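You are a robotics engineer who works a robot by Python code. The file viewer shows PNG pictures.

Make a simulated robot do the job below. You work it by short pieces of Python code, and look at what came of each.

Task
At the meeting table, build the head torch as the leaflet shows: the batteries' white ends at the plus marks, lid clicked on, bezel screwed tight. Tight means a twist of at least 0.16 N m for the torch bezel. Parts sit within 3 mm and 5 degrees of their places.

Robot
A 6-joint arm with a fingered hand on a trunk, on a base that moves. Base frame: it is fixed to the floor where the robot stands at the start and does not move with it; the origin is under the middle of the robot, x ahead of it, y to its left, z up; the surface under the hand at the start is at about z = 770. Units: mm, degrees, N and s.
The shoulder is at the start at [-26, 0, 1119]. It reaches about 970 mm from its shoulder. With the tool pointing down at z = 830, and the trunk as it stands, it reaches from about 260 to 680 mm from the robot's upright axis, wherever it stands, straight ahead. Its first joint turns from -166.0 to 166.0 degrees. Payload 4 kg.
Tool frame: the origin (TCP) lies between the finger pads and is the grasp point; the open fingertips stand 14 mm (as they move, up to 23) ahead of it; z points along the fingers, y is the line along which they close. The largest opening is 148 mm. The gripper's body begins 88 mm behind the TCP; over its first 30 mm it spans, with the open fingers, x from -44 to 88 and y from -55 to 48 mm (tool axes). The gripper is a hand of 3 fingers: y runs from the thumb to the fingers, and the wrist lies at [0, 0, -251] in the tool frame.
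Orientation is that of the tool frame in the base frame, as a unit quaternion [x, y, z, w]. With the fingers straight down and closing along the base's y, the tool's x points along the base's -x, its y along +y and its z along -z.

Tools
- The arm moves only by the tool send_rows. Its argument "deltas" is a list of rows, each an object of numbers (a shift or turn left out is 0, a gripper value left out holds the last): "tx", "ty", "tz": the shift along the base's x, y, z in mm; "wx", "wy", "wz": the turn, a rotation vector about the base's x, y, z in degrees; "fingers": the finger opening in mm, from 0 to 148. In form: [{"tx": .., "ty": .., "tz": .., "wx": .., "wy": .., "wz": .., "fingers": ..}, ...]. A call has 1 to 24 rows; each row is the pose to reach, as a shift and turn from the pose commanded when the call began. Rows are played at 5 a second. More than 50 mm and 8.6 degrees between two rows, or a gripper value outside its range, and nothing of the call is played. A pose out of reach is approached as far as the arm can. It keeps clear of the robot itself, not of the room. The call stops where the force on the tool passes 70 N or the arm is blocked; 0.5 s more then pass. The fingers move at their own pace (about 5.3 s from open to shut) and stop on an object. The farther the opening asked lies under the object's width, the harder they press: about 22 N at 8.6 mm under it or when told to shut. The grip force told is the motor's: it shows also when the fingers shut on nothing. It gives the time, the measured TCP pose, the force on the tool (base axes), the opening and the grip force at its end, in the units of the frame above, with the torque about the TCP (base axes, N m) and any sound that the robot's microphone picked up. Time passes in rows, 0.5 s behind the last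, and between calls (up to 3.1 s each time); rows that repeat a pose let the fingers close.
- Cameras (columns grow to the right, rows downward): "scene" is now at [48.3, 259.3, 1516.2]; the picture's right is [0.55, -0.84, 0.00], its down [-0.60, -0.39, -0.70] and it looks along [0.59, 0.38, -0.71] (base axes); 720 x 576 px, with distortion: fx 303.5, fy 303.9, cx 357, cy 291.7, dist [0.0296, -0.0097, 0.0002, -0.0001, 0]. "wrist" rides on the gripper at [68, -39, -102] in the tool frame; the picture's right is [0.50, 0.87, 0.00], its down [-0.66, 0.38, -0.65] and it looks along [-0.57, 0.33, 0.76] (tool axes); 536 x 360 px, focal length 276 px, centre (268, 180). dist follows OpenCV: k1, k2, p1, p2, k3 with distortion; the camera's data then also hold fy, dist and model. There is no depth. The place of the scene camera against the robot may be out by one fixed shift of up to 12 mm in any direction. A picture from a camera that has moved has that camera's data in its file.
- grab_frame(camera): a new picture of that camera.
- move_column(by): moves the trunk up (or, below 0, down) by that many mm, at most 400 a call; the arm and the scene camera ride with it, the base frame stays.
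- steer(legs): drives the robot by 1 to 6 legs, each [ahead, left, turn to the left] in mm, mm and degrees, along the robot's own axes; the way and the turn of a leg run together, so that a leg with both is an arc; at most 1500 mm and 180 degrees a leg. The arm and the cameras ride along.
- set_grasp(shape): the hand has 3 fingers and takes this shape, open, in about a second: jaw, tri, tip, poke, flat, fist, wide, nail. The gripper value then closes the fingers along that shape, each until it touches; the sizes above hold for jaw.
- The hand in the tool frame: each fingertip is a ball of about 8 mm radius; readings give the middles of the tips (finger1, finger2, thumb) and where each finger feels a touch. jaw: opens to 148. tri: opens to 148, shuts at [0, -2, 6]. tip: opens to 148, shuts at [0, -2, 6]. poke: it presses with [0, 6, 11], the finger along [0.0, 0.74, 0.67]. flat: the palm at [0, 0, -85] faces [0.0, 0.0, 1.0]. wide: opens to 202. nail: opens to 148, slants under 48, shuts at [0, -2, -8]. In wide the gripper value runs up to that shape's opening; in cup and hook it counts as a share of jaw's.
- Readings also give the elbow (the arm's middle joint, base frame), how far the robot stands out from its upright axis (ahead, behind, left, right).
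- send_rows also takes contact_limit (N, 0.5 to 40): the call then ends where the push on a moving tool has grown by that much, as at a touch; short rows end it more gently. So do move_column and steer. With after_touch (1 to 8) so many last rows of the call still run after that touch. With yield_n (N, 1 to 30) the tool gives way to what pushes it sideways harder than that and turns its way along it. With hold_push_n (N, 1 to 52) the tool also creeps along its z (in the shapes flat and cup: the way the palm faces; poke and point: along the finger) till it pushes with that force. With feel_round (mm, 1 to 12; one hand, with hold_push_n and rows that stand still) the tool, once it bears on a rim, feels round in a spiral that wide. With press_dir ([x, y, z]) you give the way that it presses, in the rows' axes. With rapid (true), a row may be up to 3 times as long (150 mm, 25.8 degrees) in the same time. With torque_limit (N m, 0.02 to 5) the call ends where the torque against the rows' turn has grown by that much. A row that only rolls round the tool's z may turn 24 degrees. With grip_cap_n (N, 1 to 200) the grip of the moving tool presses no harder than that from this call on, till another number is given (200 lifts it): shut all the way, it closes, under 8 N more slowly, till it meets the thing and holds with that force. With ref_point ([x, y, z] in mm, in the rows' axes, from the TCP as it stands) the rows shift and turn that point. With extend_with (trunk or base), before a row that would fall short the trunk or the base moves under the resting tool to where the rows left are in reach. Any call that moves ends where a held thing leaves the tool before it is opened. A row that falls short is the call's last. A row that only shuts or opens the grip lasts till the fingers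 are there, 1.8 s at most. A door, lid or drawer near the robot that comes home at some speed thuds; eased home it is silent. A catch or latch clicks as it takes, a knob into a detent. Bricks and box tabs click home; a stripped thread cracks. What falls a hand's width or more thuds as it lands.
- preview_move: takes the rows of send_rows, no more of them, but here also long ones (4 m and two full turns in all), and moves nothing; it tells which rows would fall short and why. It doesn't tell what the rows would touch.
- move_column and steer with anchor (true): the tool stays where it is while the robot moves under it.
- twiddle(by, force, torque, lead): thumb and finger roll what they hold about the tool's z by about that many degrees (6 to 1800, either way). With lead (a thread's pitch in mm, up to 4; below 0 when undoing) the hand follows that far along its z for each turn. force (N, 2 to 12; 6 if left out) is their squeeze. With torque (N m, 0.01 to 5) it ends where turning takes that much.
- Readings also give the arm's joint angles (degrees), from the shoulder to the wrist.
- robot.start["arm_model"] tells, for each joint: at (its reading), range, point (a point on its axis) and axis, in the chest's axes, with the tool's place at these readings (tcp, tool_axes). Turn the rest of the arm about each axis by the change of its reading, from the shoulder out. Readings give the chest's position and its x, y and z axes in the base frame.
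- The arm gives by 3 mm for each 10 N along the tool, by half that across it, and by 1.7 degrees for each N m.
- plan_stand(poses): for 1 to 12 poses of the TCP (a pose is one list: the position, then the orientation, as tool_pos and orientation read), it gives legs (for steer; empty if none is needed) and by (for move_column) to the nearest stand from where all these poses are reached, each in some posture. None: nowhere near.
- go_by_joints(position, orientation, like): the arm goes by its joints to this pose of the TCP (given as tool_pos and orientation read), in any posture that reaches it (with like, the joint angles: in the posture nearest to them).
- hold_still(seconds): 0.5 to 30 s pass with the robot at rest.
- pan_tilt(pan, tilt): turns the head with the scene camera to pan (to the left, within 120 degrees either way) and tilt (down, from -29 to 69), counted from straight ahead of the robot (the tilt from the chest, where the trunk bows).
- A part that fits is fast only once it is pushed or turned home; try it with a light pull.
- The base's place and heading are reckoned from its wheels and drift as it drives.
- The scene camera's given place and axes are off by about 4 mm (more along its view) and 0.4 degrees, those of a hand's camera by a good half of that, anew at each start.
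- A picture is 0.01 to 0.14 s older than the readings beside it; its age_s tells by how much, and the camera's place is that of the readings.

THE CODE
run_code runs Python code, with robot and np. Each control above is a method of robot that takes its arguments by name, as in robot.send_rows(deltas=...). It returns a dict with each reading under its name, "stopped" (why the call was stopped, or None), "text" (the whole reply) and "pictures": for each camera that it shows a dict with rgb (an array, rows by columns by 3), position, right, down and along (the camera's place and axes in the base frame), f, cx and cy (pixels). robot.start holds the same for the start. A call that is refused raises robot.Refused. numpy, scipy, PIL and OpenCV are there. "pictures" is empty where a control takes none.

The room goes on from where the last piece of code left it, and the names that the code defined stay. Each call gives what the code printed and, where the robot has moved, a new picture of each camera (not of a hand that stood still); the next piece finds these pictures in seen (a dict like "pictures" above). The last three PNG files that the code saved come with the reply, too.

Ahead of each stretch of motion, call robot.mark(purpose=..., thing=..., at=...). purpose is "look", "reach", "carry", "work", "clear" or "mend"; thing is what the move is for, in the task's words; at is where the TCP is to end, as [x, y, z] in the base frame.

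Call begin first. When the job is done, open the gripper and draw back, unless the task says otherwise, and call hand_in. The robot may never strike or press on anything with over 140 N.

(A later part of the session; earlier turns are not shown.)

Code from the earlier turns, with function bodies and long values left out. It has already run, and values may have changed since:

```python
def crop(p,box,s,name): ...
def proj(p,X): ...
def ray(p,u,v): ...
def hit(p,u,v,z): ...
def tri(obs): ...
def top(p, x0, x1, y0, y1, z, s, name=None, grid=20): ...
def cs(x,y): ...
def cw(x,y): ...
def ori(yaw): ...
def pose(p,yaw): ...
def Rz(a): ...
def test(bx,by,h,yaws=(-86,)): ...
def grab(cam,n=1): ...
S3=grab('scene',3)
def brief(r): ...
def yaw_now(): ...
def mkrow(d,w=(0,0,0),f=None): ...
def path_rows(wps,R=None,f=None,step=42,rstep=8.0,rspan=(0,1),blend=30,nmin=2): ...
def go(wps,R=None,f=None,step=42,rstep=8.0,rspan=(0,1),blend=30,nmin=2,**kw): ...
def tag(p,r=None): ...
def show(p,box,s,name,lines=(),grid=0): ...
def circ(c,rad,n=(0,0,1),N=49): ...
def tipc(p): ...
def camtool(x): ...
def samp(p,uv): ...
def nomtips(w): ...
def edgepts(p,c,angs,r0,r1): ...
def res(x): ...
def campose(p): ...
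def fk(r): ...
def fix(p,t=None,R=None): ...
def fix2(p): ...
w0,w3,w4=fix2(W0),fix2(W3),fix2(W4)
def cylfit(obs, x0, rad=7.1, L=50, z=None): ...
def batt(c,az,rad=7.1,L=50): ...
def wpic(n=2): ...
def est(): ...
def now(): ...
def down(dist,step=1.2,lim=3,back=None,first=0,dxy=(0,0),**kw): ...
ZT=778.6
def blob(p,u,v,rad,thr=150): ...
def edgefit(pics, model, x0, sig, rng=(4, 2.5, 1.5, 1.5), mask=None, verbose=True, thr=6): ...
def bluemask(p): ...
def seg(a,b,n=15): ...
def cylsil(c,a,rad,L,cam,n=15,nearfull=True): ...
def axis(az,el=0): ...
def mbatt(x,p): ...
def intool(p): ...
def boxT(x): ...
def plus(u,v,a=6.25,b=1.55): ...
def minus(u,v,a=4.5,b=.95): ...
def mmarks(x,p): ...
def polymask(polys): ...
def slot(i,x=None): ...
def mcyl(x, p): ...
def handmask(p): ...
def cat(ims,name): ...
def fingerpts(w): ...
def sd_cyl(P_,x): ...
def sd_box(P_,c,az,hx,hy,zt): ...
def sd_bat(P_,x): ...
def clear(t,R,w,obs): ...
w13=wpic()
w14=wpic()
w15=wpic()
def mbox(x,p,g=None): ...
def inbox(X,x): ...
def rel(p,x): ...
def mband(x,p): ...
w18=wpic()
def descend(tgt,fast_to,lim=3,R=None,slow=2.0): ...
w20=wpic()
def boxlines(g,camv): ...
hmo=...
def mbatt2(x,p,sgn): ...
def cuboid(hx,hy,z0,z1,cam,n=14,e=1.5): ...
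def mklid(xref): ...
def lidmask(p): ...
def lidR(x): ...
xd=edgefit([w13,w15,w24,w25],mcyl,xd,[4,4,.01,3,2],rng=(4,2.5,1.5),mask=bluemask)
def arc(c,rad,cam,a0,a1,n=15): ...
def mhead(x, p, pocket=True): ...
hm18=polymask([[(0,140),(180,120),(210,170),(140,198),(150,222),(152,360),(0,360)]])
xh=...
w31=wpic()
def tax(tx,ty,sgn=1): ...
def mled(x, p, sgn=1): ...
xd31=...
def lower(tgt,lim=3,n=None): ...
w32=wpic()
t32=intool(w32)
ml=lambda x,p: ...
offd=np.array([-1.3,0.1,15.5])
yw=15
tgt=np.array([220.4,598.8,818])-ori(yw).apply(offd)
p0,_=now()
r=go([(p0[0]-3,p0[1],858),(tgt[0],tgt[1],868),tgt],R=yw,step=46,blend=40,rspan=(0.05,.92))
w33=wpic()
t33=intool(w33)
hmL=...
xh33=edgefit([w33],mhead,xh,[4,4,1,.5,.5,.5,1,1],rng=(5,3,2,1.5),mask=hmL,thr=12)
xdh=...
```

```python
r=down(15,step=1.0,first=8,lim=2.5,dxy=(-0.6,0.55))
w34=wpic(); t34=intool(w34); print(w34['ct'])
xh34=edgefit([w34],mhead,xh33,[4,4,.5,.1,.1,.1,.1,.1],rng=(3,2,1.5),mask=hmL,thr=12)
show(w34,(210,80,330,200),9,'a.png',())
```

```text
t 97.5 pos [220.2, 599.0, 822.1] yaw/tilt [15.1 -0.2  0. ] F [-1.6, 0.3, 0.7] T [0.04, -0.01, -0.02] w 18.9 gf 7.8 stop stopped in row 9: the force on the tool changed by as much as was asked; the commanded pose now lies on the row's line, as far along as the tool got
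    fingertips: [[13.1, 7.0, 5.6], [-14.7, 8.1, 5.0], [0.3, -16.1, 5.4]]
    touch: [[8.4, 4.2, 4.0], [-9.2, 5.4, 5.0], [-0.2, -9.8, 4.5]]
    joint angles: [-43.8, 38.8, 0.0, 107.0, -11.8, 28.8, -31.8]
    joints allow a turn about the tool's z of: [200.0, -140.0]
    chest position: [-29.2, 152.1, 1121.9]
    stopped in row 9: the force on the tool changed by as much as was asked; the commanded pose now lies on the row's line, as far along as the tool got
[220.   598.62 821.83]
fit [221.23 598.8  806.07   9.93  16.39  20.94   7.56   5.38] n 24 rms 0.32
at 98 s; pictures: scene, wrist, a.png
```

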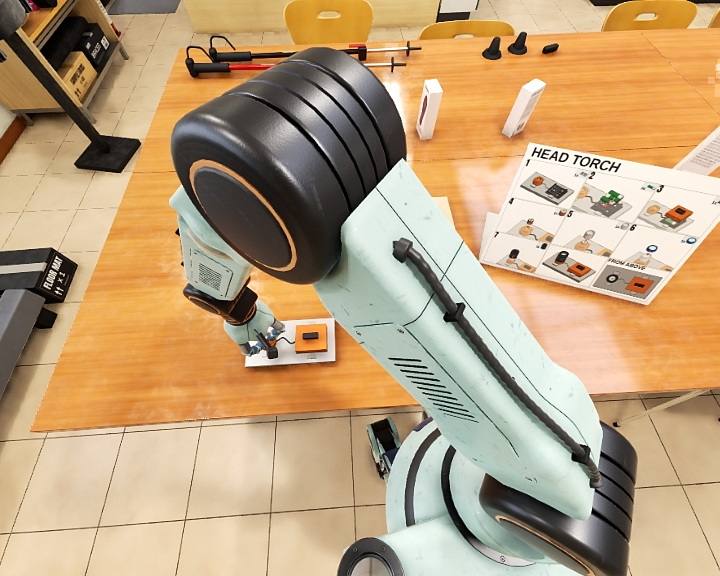

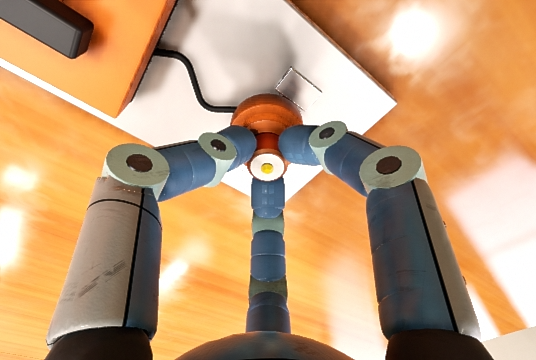

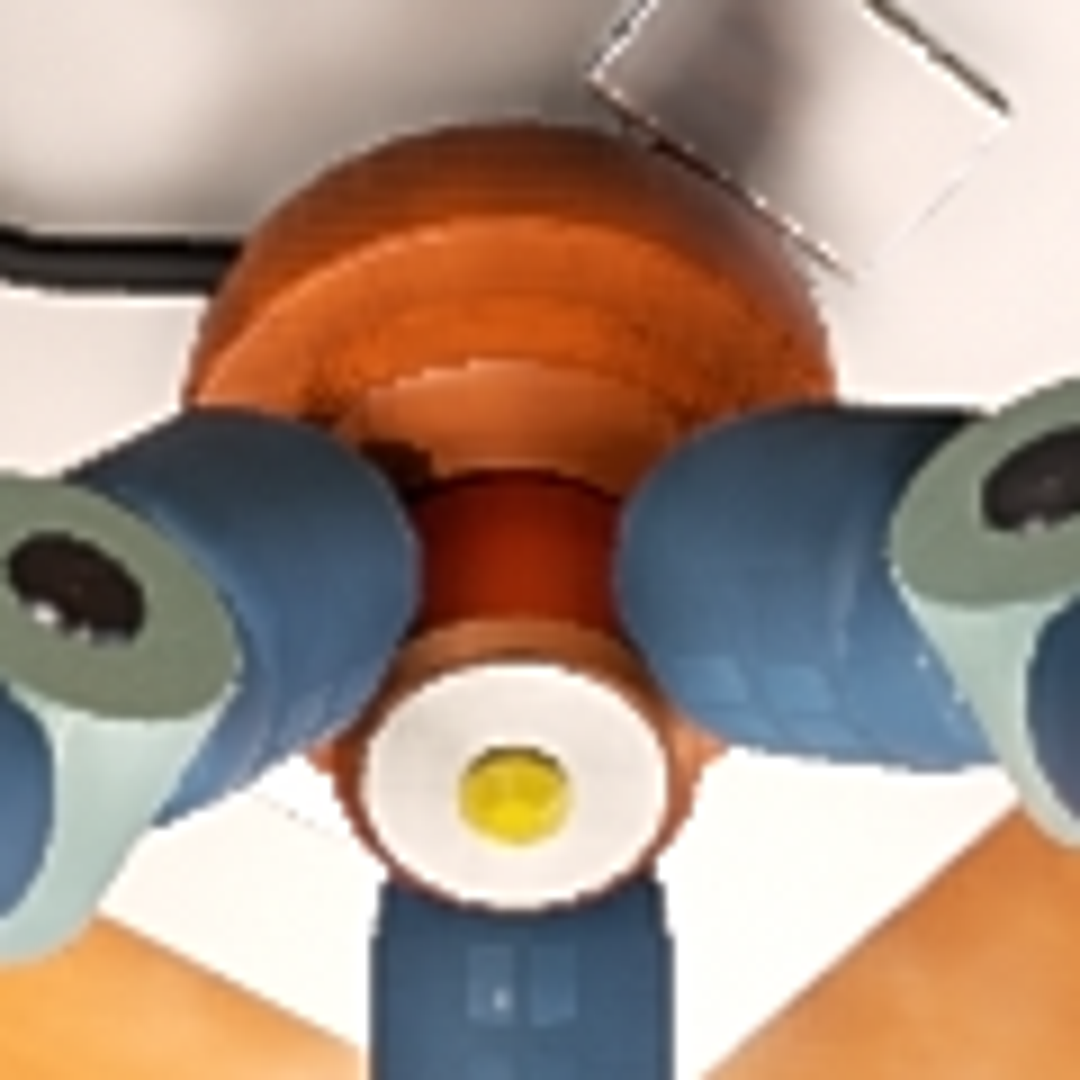

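```python
r=brief(robot.send_rows(deltas=[mkrow((-.35,-.35,-.4))]+[mkrow((-.35,-.35,-1.6))]*4))
w35=wpic(); print(w35['ct'])
cat([show(w34,(230,90,305,190),8,None),show(w35,(230,90,305,190),8,None)],'a.png')
```

```text
t 98.6 pos [220.2, 599.1, 822.0] yaw/tilt [15.1 -0.2  0.1] F [-0.1, -0.6, 2.9] T [-0.01, 0.01, 0.0] w 18.9 gf 8.2 stop None
    mean force: [0.33, -0.22, 2.48]
    fingertips: [[13.1, 7.0, 5.6], [-14.7, 8.1, 5.0], [0.3, -16.1, 5.4]]
    touch: [[7.6, 5.0, 5.7], [-10.4, 5.4, 6.2], [0.0, -10.0, 4.8]]
    joint angles: [-43.8, 38.8, 0.0, 107.0, -11.8, 28.7, -31.8]
    joints allow a turn about the tool's z of: [200.0, -140.0]
    chest position: [-29.2, 152.0, 1122.0]
[220.02 598.7  821.76]
at 99 s; pictures: scene, wrist, a.png
```

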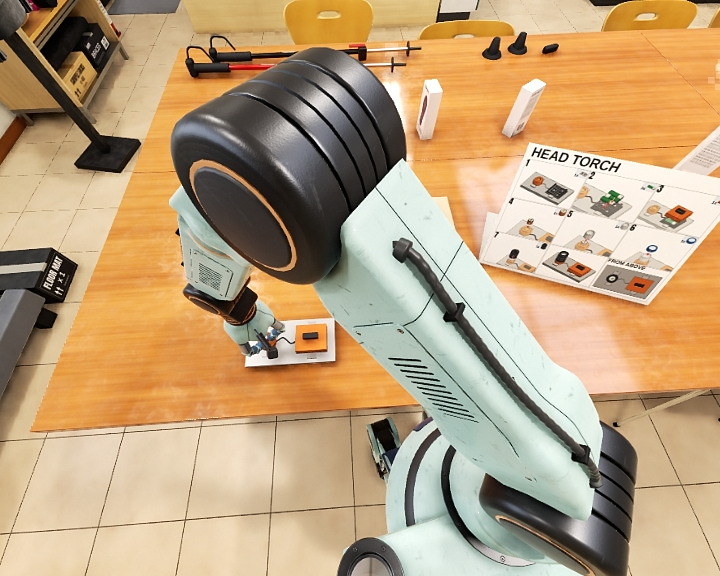

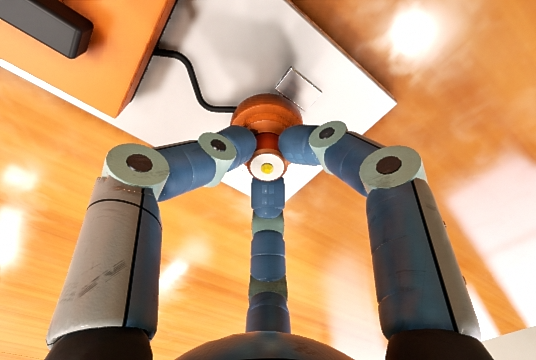

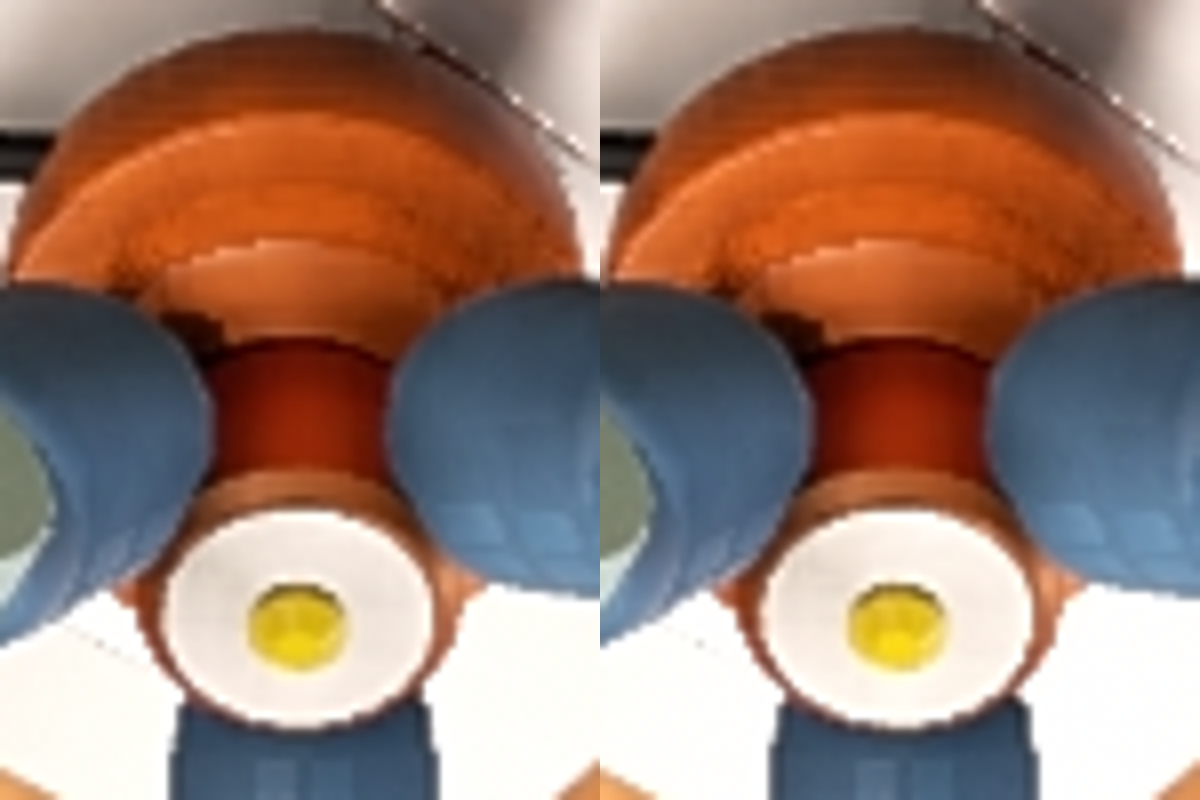

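```python
robot.mark(purpose="clear",thing="LED",at=[220,598.7,840])
r=brief(robot.send_rows(deltas=[mkrow((0,0,1.2)),mkrow((0,0,1.5),f=23),mkrow((0,0,2),f=27)]))
w36=wpic(); print(w36['ct'])
cat([show(w35,(230,90,305,190),8,None),show(w36,(230,90,305,190),8,None)],'a.png')
```

```text
t 99.9 pos [220.1, 598.5, 822.1] yaw/tilt [15.1 -0.2  0. ] F [0.2, 0.3, 0.3] T [0.01, -0.01, 0.03] w 28.0 gf 0.0 stop None
    fingertips: [[17.3, 9.6, 4.8], [-18.4, 10.0, 4.7], [0.0, -20.3, 4.7]]
    joint angles: [-43.8, 38.8, 0.0, 107.1, -11.8, 28.8, -31.8]
    joints allow a turn about the tool's z of: [200.0, -140.0]
    chest position: [-29.2, 152.1, 1122.0]
[219.9  598.09 821.86]
at 100 s; pictures: scene, wrist, a.png
```

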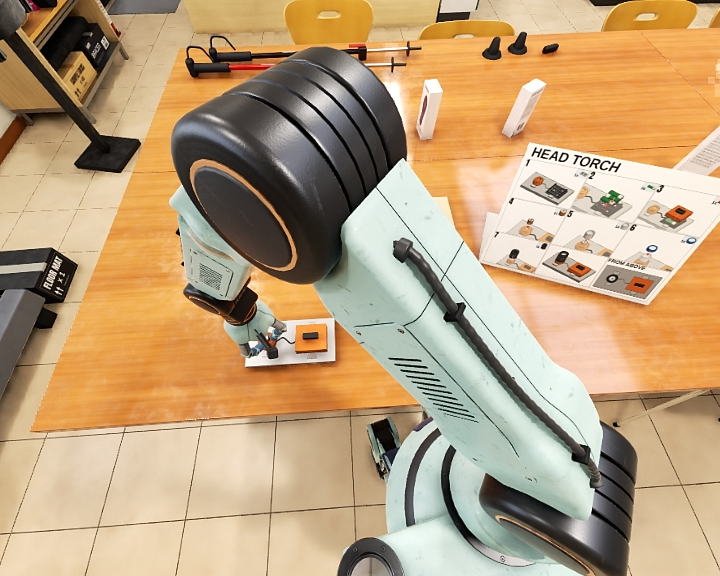

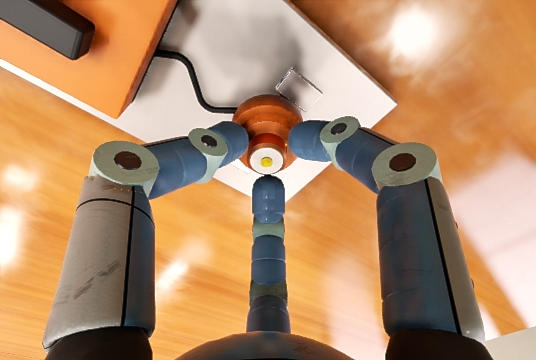

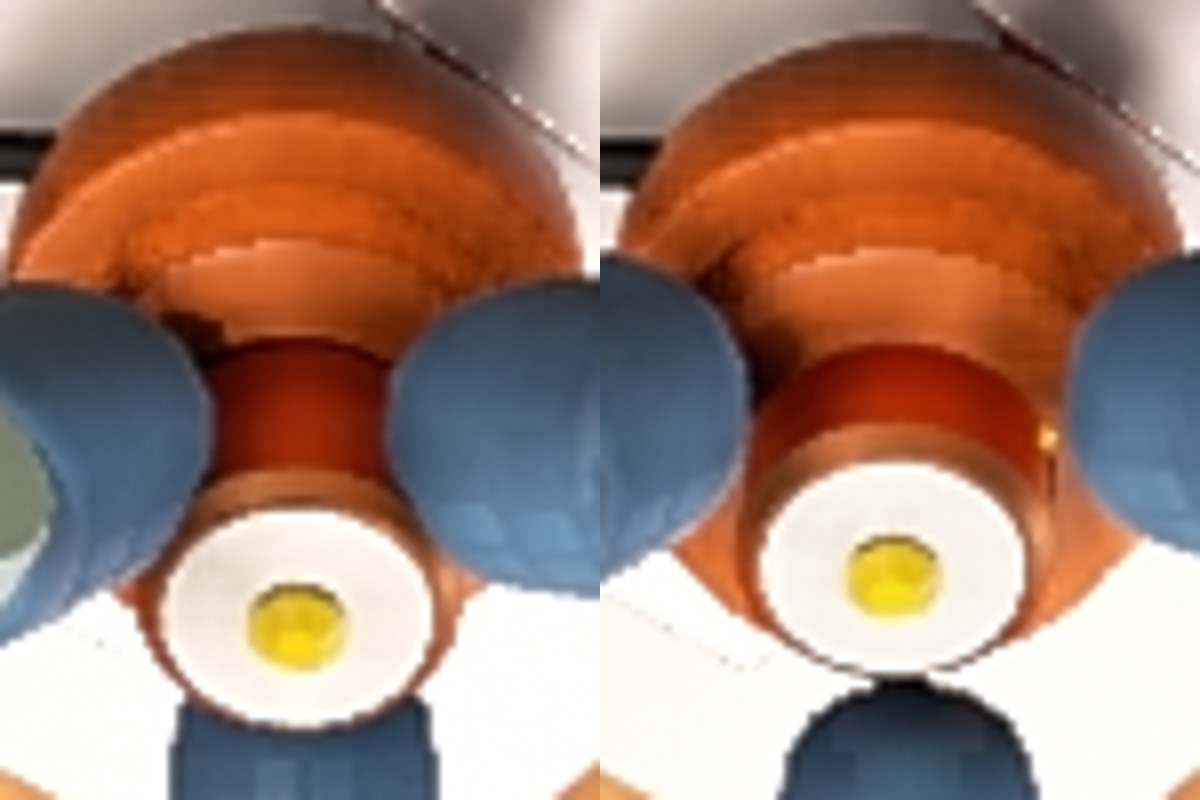

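```python
hm36=polymask([[(0,140),(190,125),(220,118),(245,124),(252,145),(235,170),(200,190),(0,360)],[(285,135),(300,117),(345,112),(536,130),(536,360),(320,175),(288,158)],[(250,172),(288,172),(288,360),(250,360)]])
xh36=edgefit([w36],lambda x,p:mhead(x,p,False),xh33,[4,4,.5,.1,.1,.1,.1,.1],rng=(3,2,1.5),mask=hm36,thr=12)
xd36=edgefit([w36],lambda x,p:mled(x,p)[3:],[xh36[0],xh36[1],801,0,0,*xd31[5:]],[.3,.3,3,.01,.01,.01,.01,.01,.01],rng=(2,1.5,1.2),mask=hm36)
def mrefl(x,p,sgn=1): # bottom centre, tilts, h, r, rin
    a=tax(x[3],x[4],sgn); c=np.array(x[:3])
    return cylsil(c+a*x[5]/2,a,x[6],x[5],p['position'],n=15)+[circ(c+a*x[5],x[7],a,30)]
xr=edgefit([w13,w15,w14],mrefl,[517,303.5,ZT,0,0,21,15,12],[3,3,.01,.01,.01,3,1,1],rng=(4,2.5,1.5),thr=10)
show(w15,(405,65,520,165),6,'b.png',mrefl(xr,w15))
robot.mark(purpose="reach",thing="reflector",at=[float(xr[0]),float(xr[1]),799])
p0,_=now()
r=go([(p0[0],p0[1],868),(xr[0],xr[1],864),(xr[0],xr[1],828)],R=5,f=46,step=46,blend=30,rspan=(0.05,.92))
w37=wpic(); print(w37['ct'])
xr37=edgefit([w37],mrefl,xr,[3,3,.01,.01,.01,1,.5,.5],rng=(4,2.5,1.5),thr=10,mask=hmo)
show(w37,(200,70,340,200),7,'a.png',mrefl(xr37,w37))
```

```text
fit [221.46 598.53 805.93   9.93  16.37  20.92   7.57   5.38] n 34 rms 0.34
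fit [221.59 598.57 801.92   0.     0.    13.5    9.67  15.38   8.63] n 21 rms 0.31
fit [515.69 303.19 778.6    0.     0.    20.11  14.79  11.74] n 302 rms 0.33
t 103.4 pos [514.4, 302.5, 828.9] yaw/tilt [5.2 0.4 0.2] F [-0.3, -0.1, 0.1] T [-0.01, -0.01, 0.01] w 45.3 gf 0.0 stop None
    fingertips: [[26.8, 14.3, 6.5], [-26.3, 15.5, 5.7], [-0.9, -30.9, 5.6]]
    joint angles: [4.2, 40.2, 0.0, 96.5, 1.4, 35.5, -81.1]
    joints allow a turn about the tool's z of: [250.0, -90.0]
    chest position: [-29.1, 152.1, 1122.0]
[515.05 302.58 828.42]
fit [514.33 304.25 778.6    0.     0.    20.15  14.8   11.68] n 98 rms 0.29
at 103 s; pictures: scene, wrist, b.png, a.png
```

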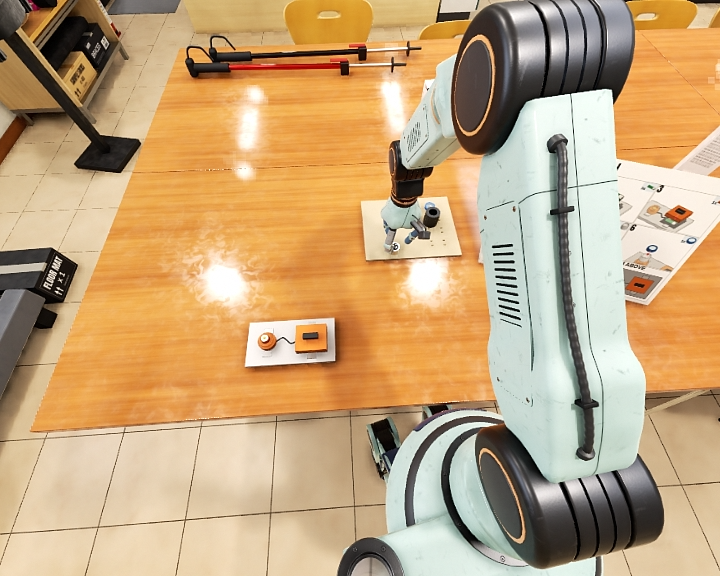

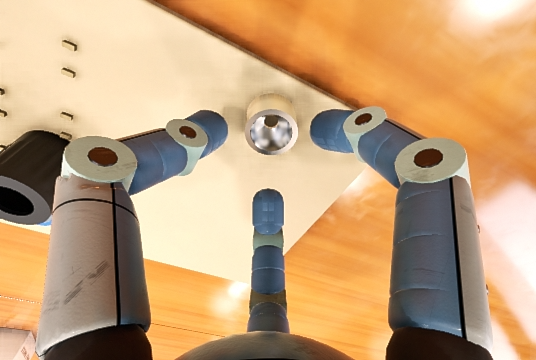

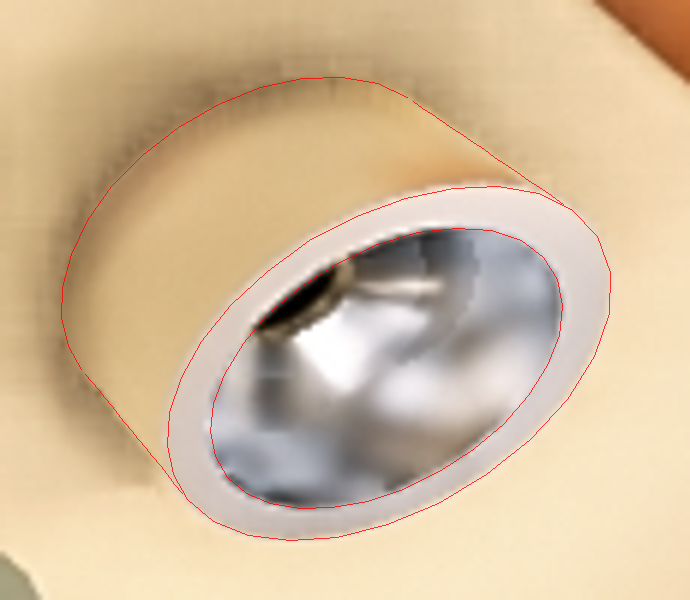

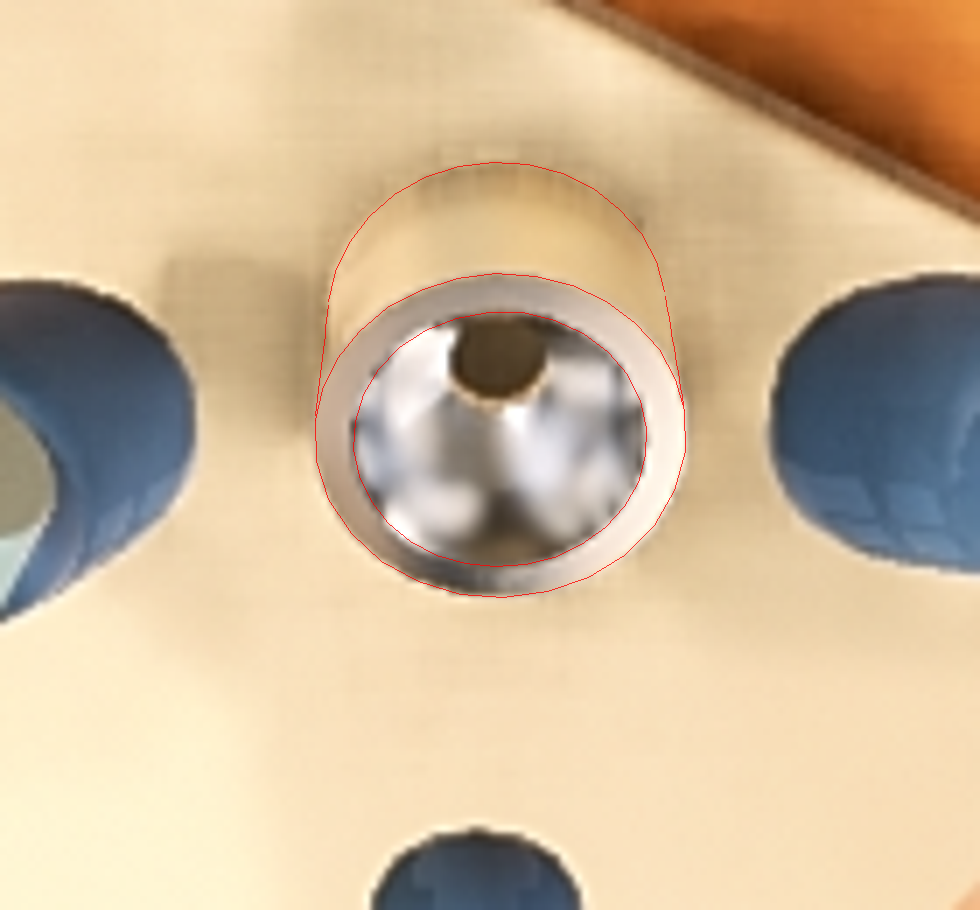

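```python
r=lower((xr37[0],xr37[1],797.5))
assert r['stopped'] is None
r=brief(robot.send_rows(deltas=[mkrow((0,0,0),f=20),mkrow((0,0,0),f=20)],grip_cap_n=9))
w38=wpic(); t38=intool(w38); print(w38['ct'])
mr=lambda x,p:mrefl(x,p,-1)
hmR=polymask([[(0,140),(190,125),(220,116),(243,122),(251,140),(243,150),(232,172),(200,190),(0,360)],[(285,137),(298,117),(345,112),(536,130),(536,360),(320,175),(293,152)]])
xrh=edgefit([t38],mr,[0,0,w38['ct'][2]-ZT,0,0,*xr37[5:]],[2,2,1,3,3,.01,.01,.01],rng=(4,2,1.5,1.2),mask=hmR)
show(t38,(200,90,340,210),6,'a.png',mr(xrh,t38))
assert 25<r['grip_width']<33
yw=25
HD=np.array([220.9,598.4,806])
tgt=HD+[0,0,17]-ori(yw).apply(xrh[:3])
robot.mark(purpose="carry",thing="reflector",at=[float(tgt[0]),float(tgt[1]),825])
p0,_=now()
r=go([(p0[0],p0[1],868),(tgt[0],tgt[1],872),tgt],R=yw,step=46,blend=35,rspan=(0.05,.92))
w39=wpic(); t39=intool(w39); print(w39['ct'])
hmR2=polymask([[(0,140),(190,123),(220,114),(243,120),(268,119),(293,119),(300,114),(345,110),(536,130),(536,360),(0,360)]])
def mhead2(x,p): # outer arcs only
    cam=p['position']; c=np.array(x[:3])
    return [arc(c,x[4],cam,-90,90,19),arc(c-[0,0,x[6]],x[5],cam,-100,100,31),arc(c-[0,0,x[7]],x[5],cam,-80,80,25)]
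g33=edgefit([w33],mhead2,[*xh33[:7],21],[.01,.01,.01,.01,.3,.3,.5,4],rng=(4,2,1.5),mask=hmL,thr=12)
xh39=edgefit([w39],mhead2,g33,[3,3,.3,.01,.01,.01,.01,.01],rng=(4,2,1.5),mask=hmR2,thr=12)
xrh=edgefit([t39],mr,xrh,[2,2,.5,3,3,.01,.01,.01],rng=(3,2,1.5,1.2),mask=hmR)
print('refl bottom',w39['ct']+w39['cR'].apply(xrh[:3]))
show(w39,(200,70,340,210),7,'b.png',mhead2(xh39,w39)+[w39['ct']+w39['cR'].apply(l) for l in mr(xrh,t39)])
```

```text
t 105.2 pos [513.5, 304.4, 797.8] yaw/tilt [5.2 0.4 0.2] F [-0.3, -1.4, 0.0] T [0.0, -0.01, -0.02] w 45.3 gf 0.1 stop None
    fingertips: [[26.8, 14.3, 6.5], [-26.3, 15.5, 5.7], [-0.9, -30.9, 5.6]]
    joint angles: [4.0, 43.8, 0.0, 96.1, 1.5, 32.5, -80.9]
    joints allow a turn about the tool's z of: [250.0, -90.0]
    chest position: [-29.1, 152.1, 1122.0]
t 106.2 pos [513.4, 304.3, 797.7] yaw/tilt [5.2 0.4 0.2] F [-0.1, -0.2, -0.4] T [-0.01, -0.03, 0.02] w 26.0 gf 9.3 stop None
    mean force: [0.22, 0.0, 0.12]
    fingertips: [[18.7, 9.9, 5.1], [-18.4, 9.9, 5.4], [0.4, -19.3, 5.3]]
    touch: [[13.1, 6.0, 5.0], [-13.2, 6.5, 5.5], [0.5, -13.8, 5.9]]
    joint angles: [4.0, 43.8, 0.0, 96.1, 1.5, 32.5, -80.9]
    joints allow a turn about the tool's z of: [250.0, -90.0]
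    chest position: [-29.2, 152.1, 1122.0]
[513.58 304.44 797.38]
fit [-0.09  0.99 18.05  0.4  -0.5  20.15 14.8  11.68] n 72 rms 0.27
t 109.7 pos [222.1, 597.0, 840.6] yaw/tilt [25.  -0.4 -0. ] F [0.4, 0.7, -0.5] T [-0.02, -0.01, 0.0] w 26.0 gf 9.2 stop None
    fingertips: [[18.7, 9.9, 5.1], [-17.8, 8.8, 5.1], [0.4, -19.3, 5.3]]
    touch: [[12.7, 7.4, 6.3], [-12.1, 6.2, 4.7], [0.9, -13.7, 5.8]]
    joint angles: [-43.8, 36.5, 0.0, 107.2, -11.5, 30.9, -42.1]
    joints allow a turn about the tool's z of: [210.0, -130.0]
    chest position: [-29.2, 152.2, 1122.0]
[222.3  597.23 840.24]
fit [220.4  597.62 806.03   9.93  16.44  20.83   7.66  20.62] n 58 rms 0.31
fit [221.09 597.76 806.05   9.93  16.44  20.83   7.66  20.62] n 63 rms 0.34
fit [-0.04  0.88 18.12  0.05 -0.75 20.15 14.8  11.68] n 59 rms 0.21
refl bottom [222.09 597.99 822.11]
at 110 s; pictures: scene, wrist, a.png, b.png
```

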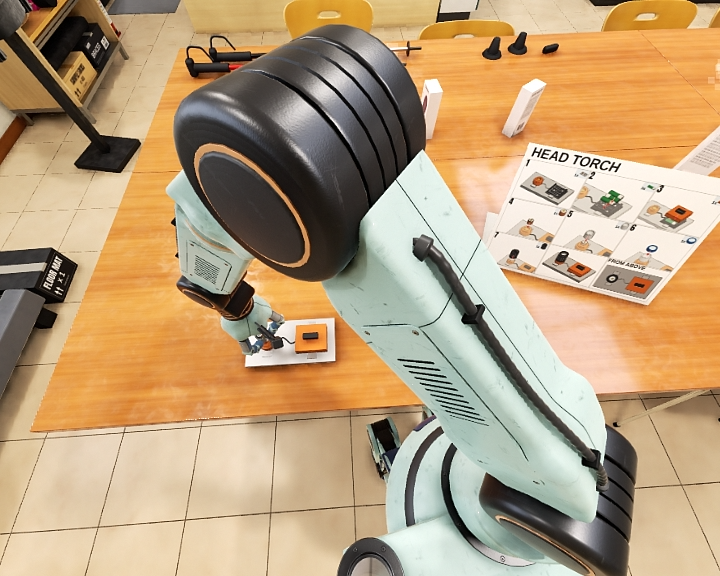

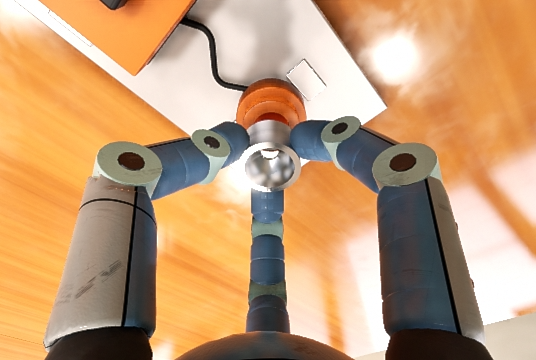

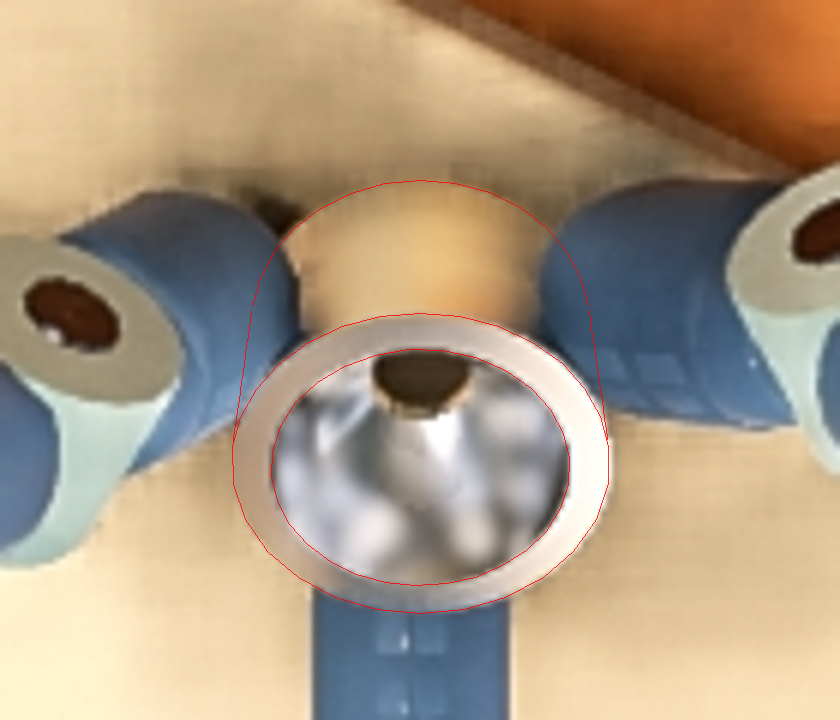

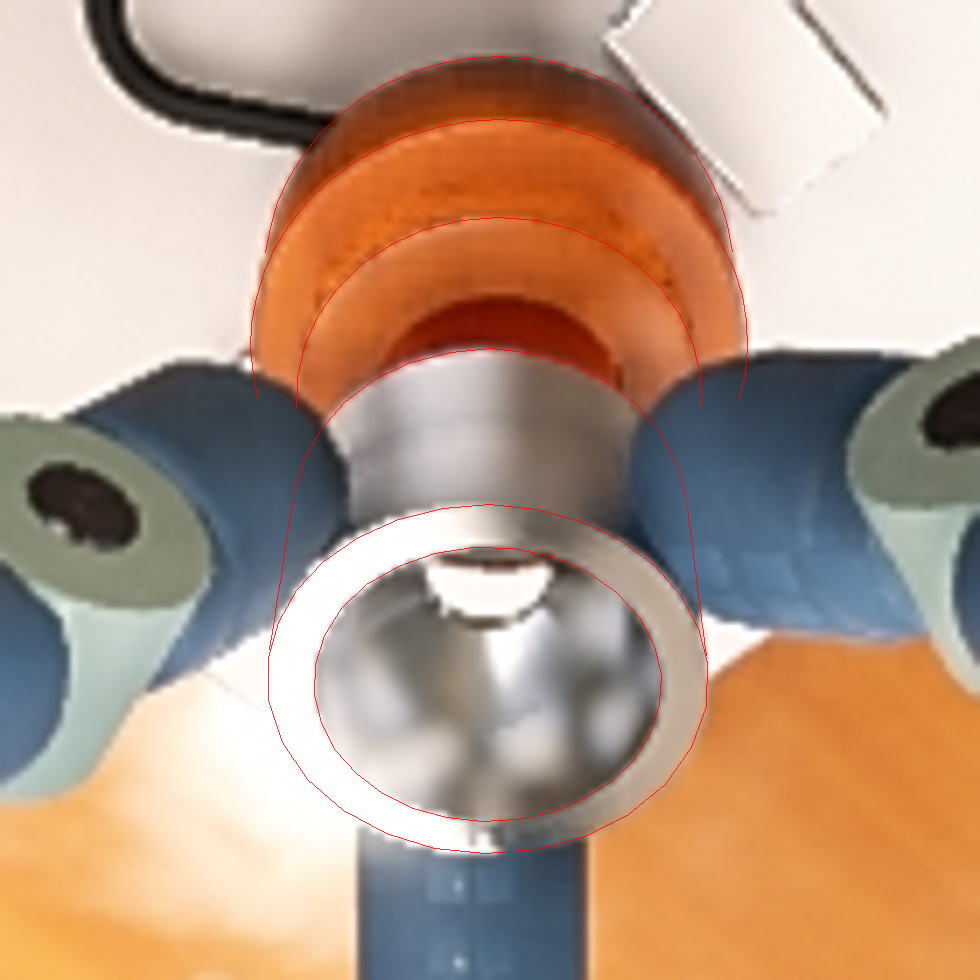

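```python
r=down(20,step=1.2,first=4,lim=3,dxy=(-1.05,-0.3))
w40=wpic(); t40=intool(w40); print(w40['ct'])
xh40=edgefit([w40],mhead2,g33,[3,3,.3,.01,.01,.01,.01,.01],rng=(4,2,1.5),mask=hmR2,thr=12)
xrh=edgefit([t40],mr,xrh,[2,2,.5,3,3,.01,.01,.01],rng=(3,2,1.5,1.2),mask=hmR)
print('refl bottom',w40['ct']+w40['cR'].apply(xrh[:3]))
show(w40,(200,70,340,210),7,'a.png')
```

```text
t 112.1 pos [220.9, 596.8, 831.3] yaw/tilt [25.  -0.4 -0. ] F [-0.1, 0.2, 1.7] T [-0.03, -0.02, 0.03] w 27.5 gf 8.8 stop stopped in row 9: the force on the tool changed by as much as was asked; the commanded pose now lies on the row's line, as far along as the tool got
    fingertips: [[17.9, 10.1, 4.9], [-16.9, 9.7, 4.9], [0.4, -19.3, 5.3]]
    touch: [[13.1, 7.3, 4.9], [-13.1, 7.1, 5.3], [-0.2, -13.4, 6.6]]
    joint angles: [-43.8, 37.7, 0.0, 107.3, -12.0, 29.6, -41.6]
    joints allow a turn about the tool's z of: [210.0, -130.0]
    chest position: [-29.2, 152.1, 1121.9]
    stopped in row 9: the force on the tool changed by as much as was asked; the commanded pose now lies on the row's line, as far along as the tool got
[220.56 597.54 830.79]
fit [220.53 599.02 806.01   9.93  16.44  20.83   7.66  20.62] n 50 rms 0.34
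fit [-0.12  1.18 17.77  0.12 -2.15 20.15 14.81 11.68] n 64 rms 0.28
refl bottom [220.26 598.65 813.01]
at 112 s; pictures: scene, wrist, a.png
```

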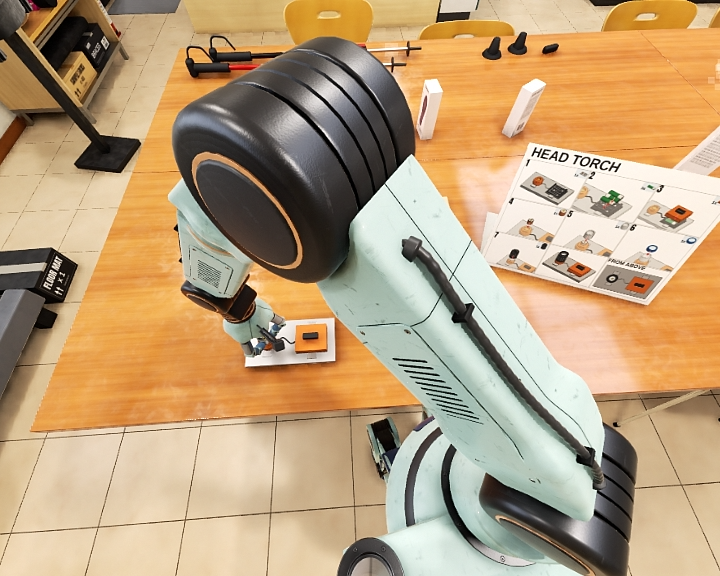

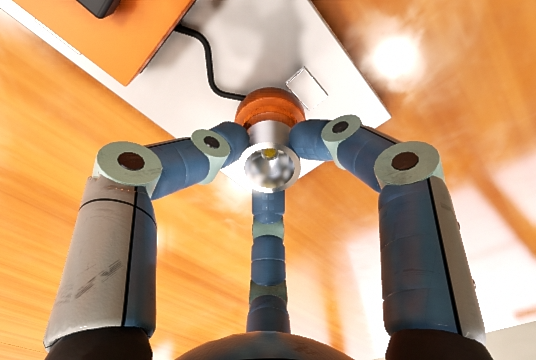

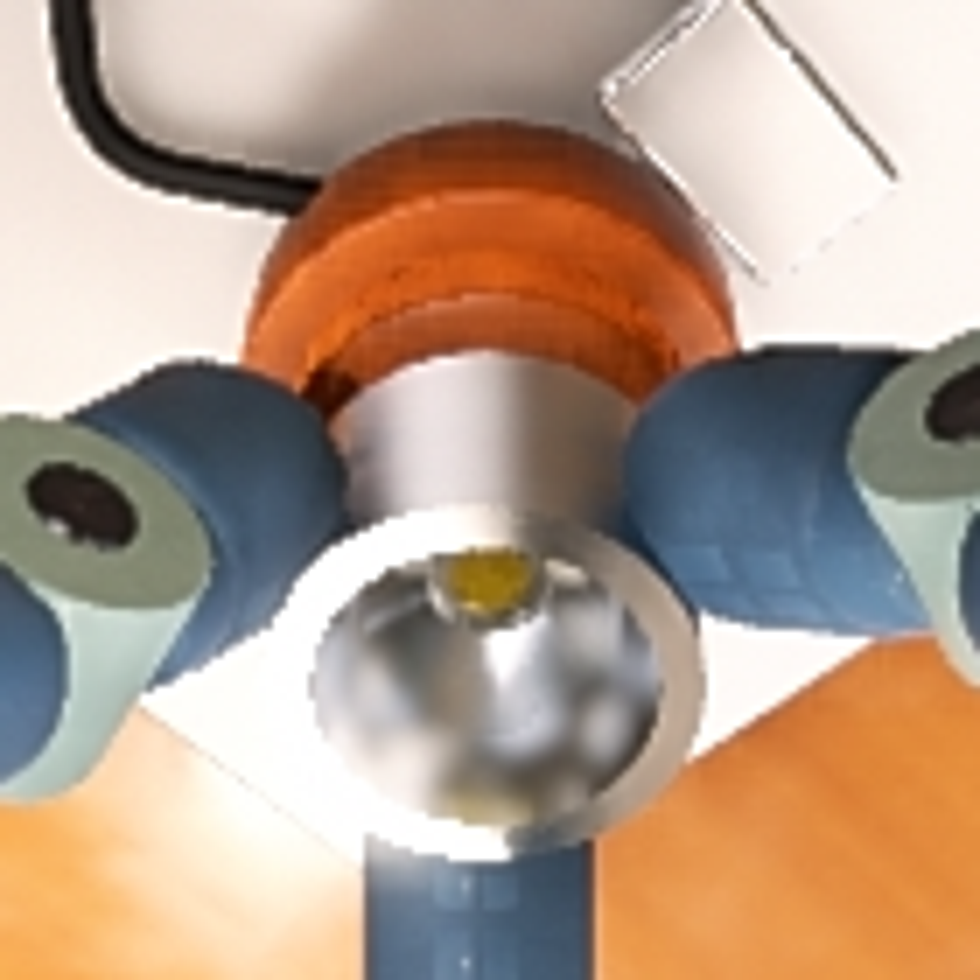

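```python
def gam(p,g=.45):
    q=dict(p); q['rgb']=(255*(p['rgb']/255.)**g).astype(np.uint8); return q
xl31=edgefit([w31],mrefl,[683.3,199,ZT,0,0,8.3,15,11],[3,3,.01,.01,.01,3,2,2],rng=(5,3,2,1.5),thr=10,mask=polymask([[(0,150),(80,137),(150,134),(200,110),(200,300),(0,300)]]))
cat([show(w31,(90,80,175,150),8,None,mrefl(xl31,w31),10),show(w32,(65,105,155,180),7,None,(),10)],'a.png')
show(gam(w20),(85,0,270,135),6,'b.png',(),10)
# height of the bowl's hole
for h in (3,4,5,6,7): print(h,hit(w37,200+498/7,70+357/7,ZT+h)-xr37[:3], np.linalg.norm((hit(w37,200+498/7,70+400/7,ZT+h)-xr37[:3])[:2]),np.linalg.norm(hit(w37,200+450/7,70+357/7,ZT+h)-hit(w37,200+547/7,70+357/7,ZT+h))/2)
cat([show(S3,(565,222,612,256),12,None),show(S3,(628,235,675,272),12,None)],'c.png')
```

```text
fit [681.58 198.42 778.6   -0.     0.     8.09  15.28  11.47] n 68 rms 0.18
3 [1.18 0.88 3.  ] 5.701561889945956 4.215256854291295
4 [0.74 0.55 4.  ] 5.128918743964118 4.1873219579968435
5 [0.31 0.23 5.  ] 4.556295905782492 4.159387061702383
6 [-0.13 -0.1   6.  ] 3.983702132624408 4.131452165407972
7 [-0.56 -0.43  7.  ] 3.411152061029201 4.103517269113538
at 112 s; pictures: a.png, b.png, c.png
```

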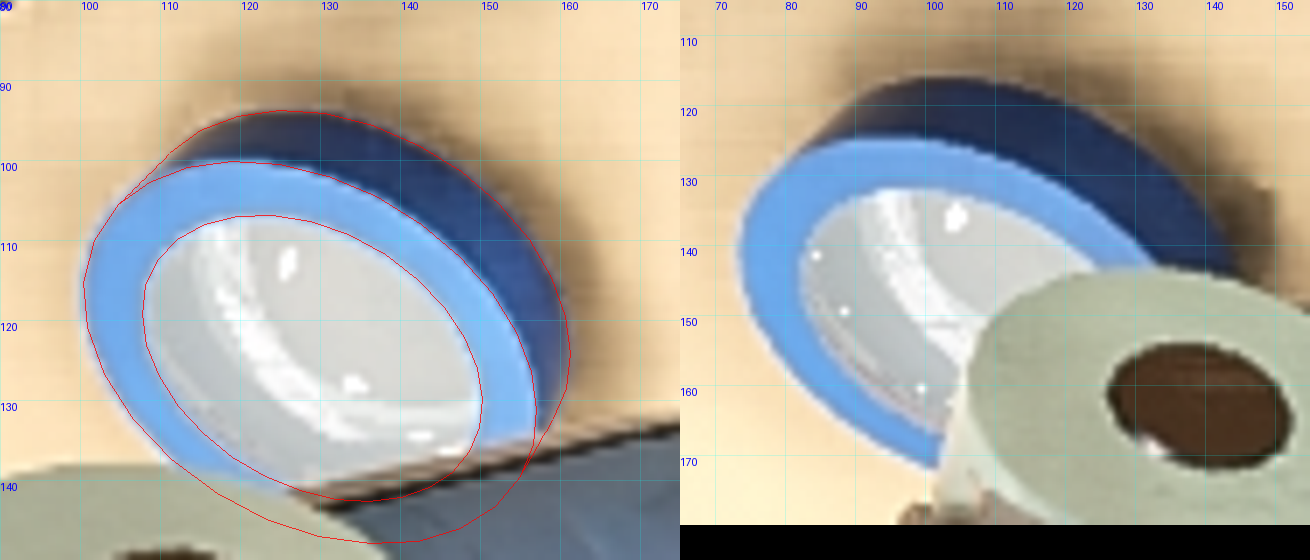

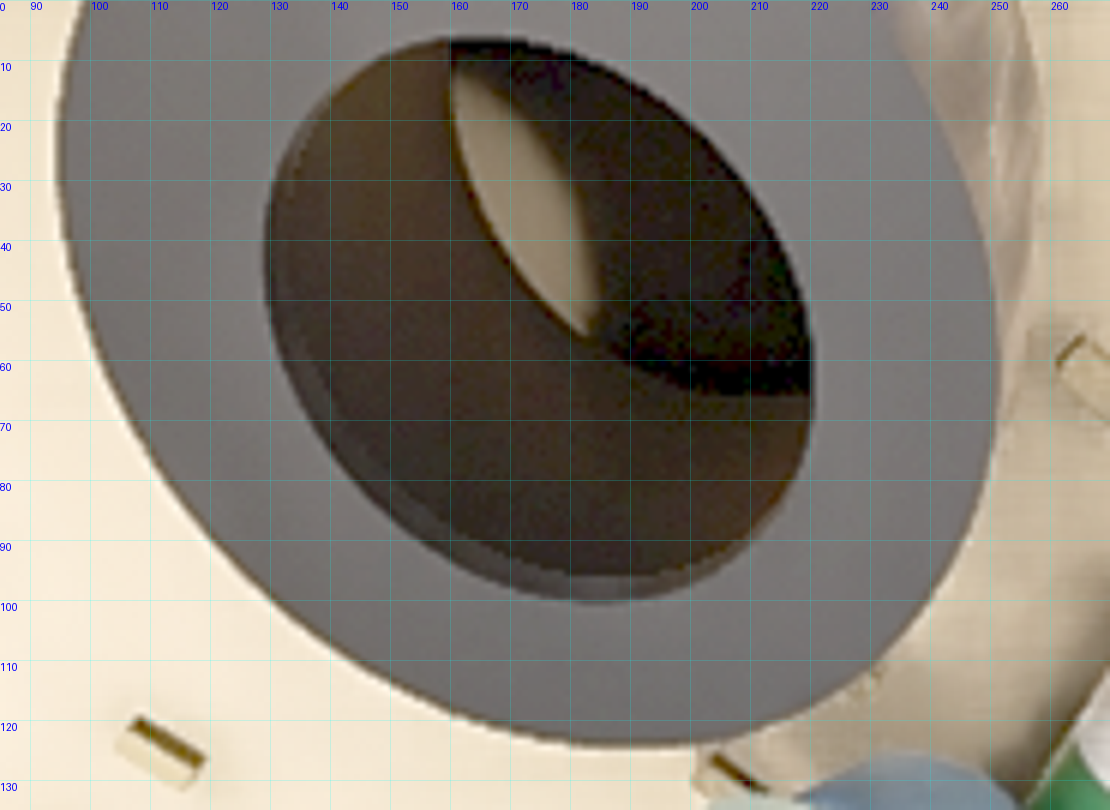

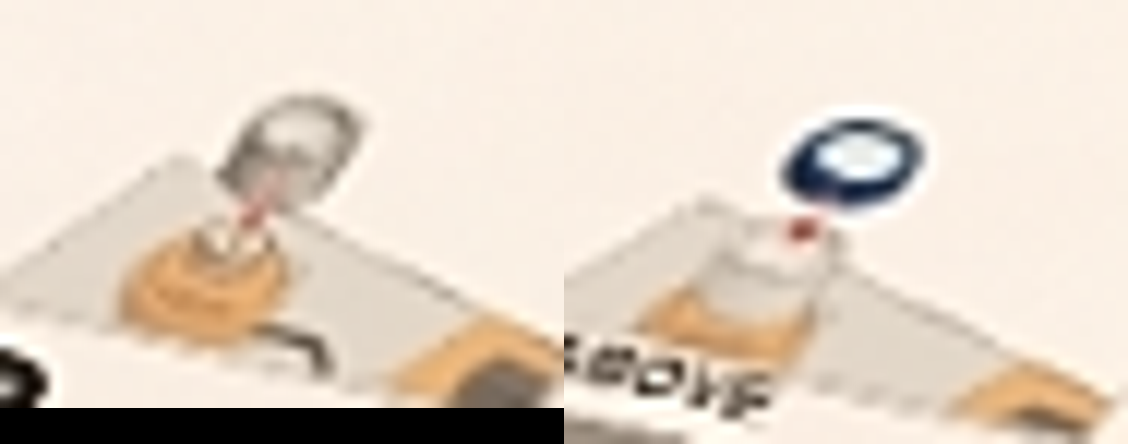

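```python
robot.mark(purpose="work",thing="reflector",at=[220.6,597.5,830])
r=down(5,step=0.8,lim=9,dxy=(0.15,0.2))
w41=wpic(); t41=intool(w41); print(w41['ct'])
xh41=edgefit([w41],mhead2,g33,[3,3,.3,.01,.01,.01,.01,.01],rng=(4,2,1.5),mask=hmR2,thr=12)
xrh=edgefit([t41],mr,xrh,[2,2,.5,3,3,.01,.01,.01],rng=(3,2,1.5,1.2),mask=hmR)
print('refl bottom',w41['ct']+w41['cR'].apply(xrh[:3]))
cat([show(w40,(225,80,315,200),7,None),show(w41,(225,80,315,200),7,None)],'a.png')
```

```text
t 114.0 pos [220.8, 597.3, 831.0] yaw/tilt [25.1 -0.4 -0. ] F [-0.1, -1.2, 2.5] T [-0.01, -0.01, -0.01] w 27.1 gf 9.3 stop stopped in row 7: the force on the tool changed by as much as was asked; the commanded pose now lies on the row's line, as far along as the tool got
    fingertips: [[17.8, 8.6, 5.3], [-17.9, 9.9, 5.6], [0.4, -19.3, 5.3]]
    touch: [[13.5, 7.0, 4.7], [-12.9, 6.8, 5.5], [0.6, -13.9, 5.8]]
    joint angles: [-43.8, 37.8, 0.0, 107.2, -11.9, 29.7, -41.6]
    joints allow a turn about the tool's z of: [210.0, -130.0]
    chest position: [-29.3, 151.9, 1121.9]
    stopped in row 7: the force on the tool changed by as much as was asked; the commanded pose now lies on the row's line, as far along as the tool got
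[220.44 598.05 830.48]
fit [220.4  599.12 806.04   9.93  16.44  20.83   7.66  20.62] n 48 rms 0.31
fit [-0.06  0.93 17.6   0.26 -0.7  20.15 14.81 11.68] n 64 rms 0.25
refl bottom [220.19 598.91 812.88]
at 114 s; pictures: scene, wrist, a.png
```

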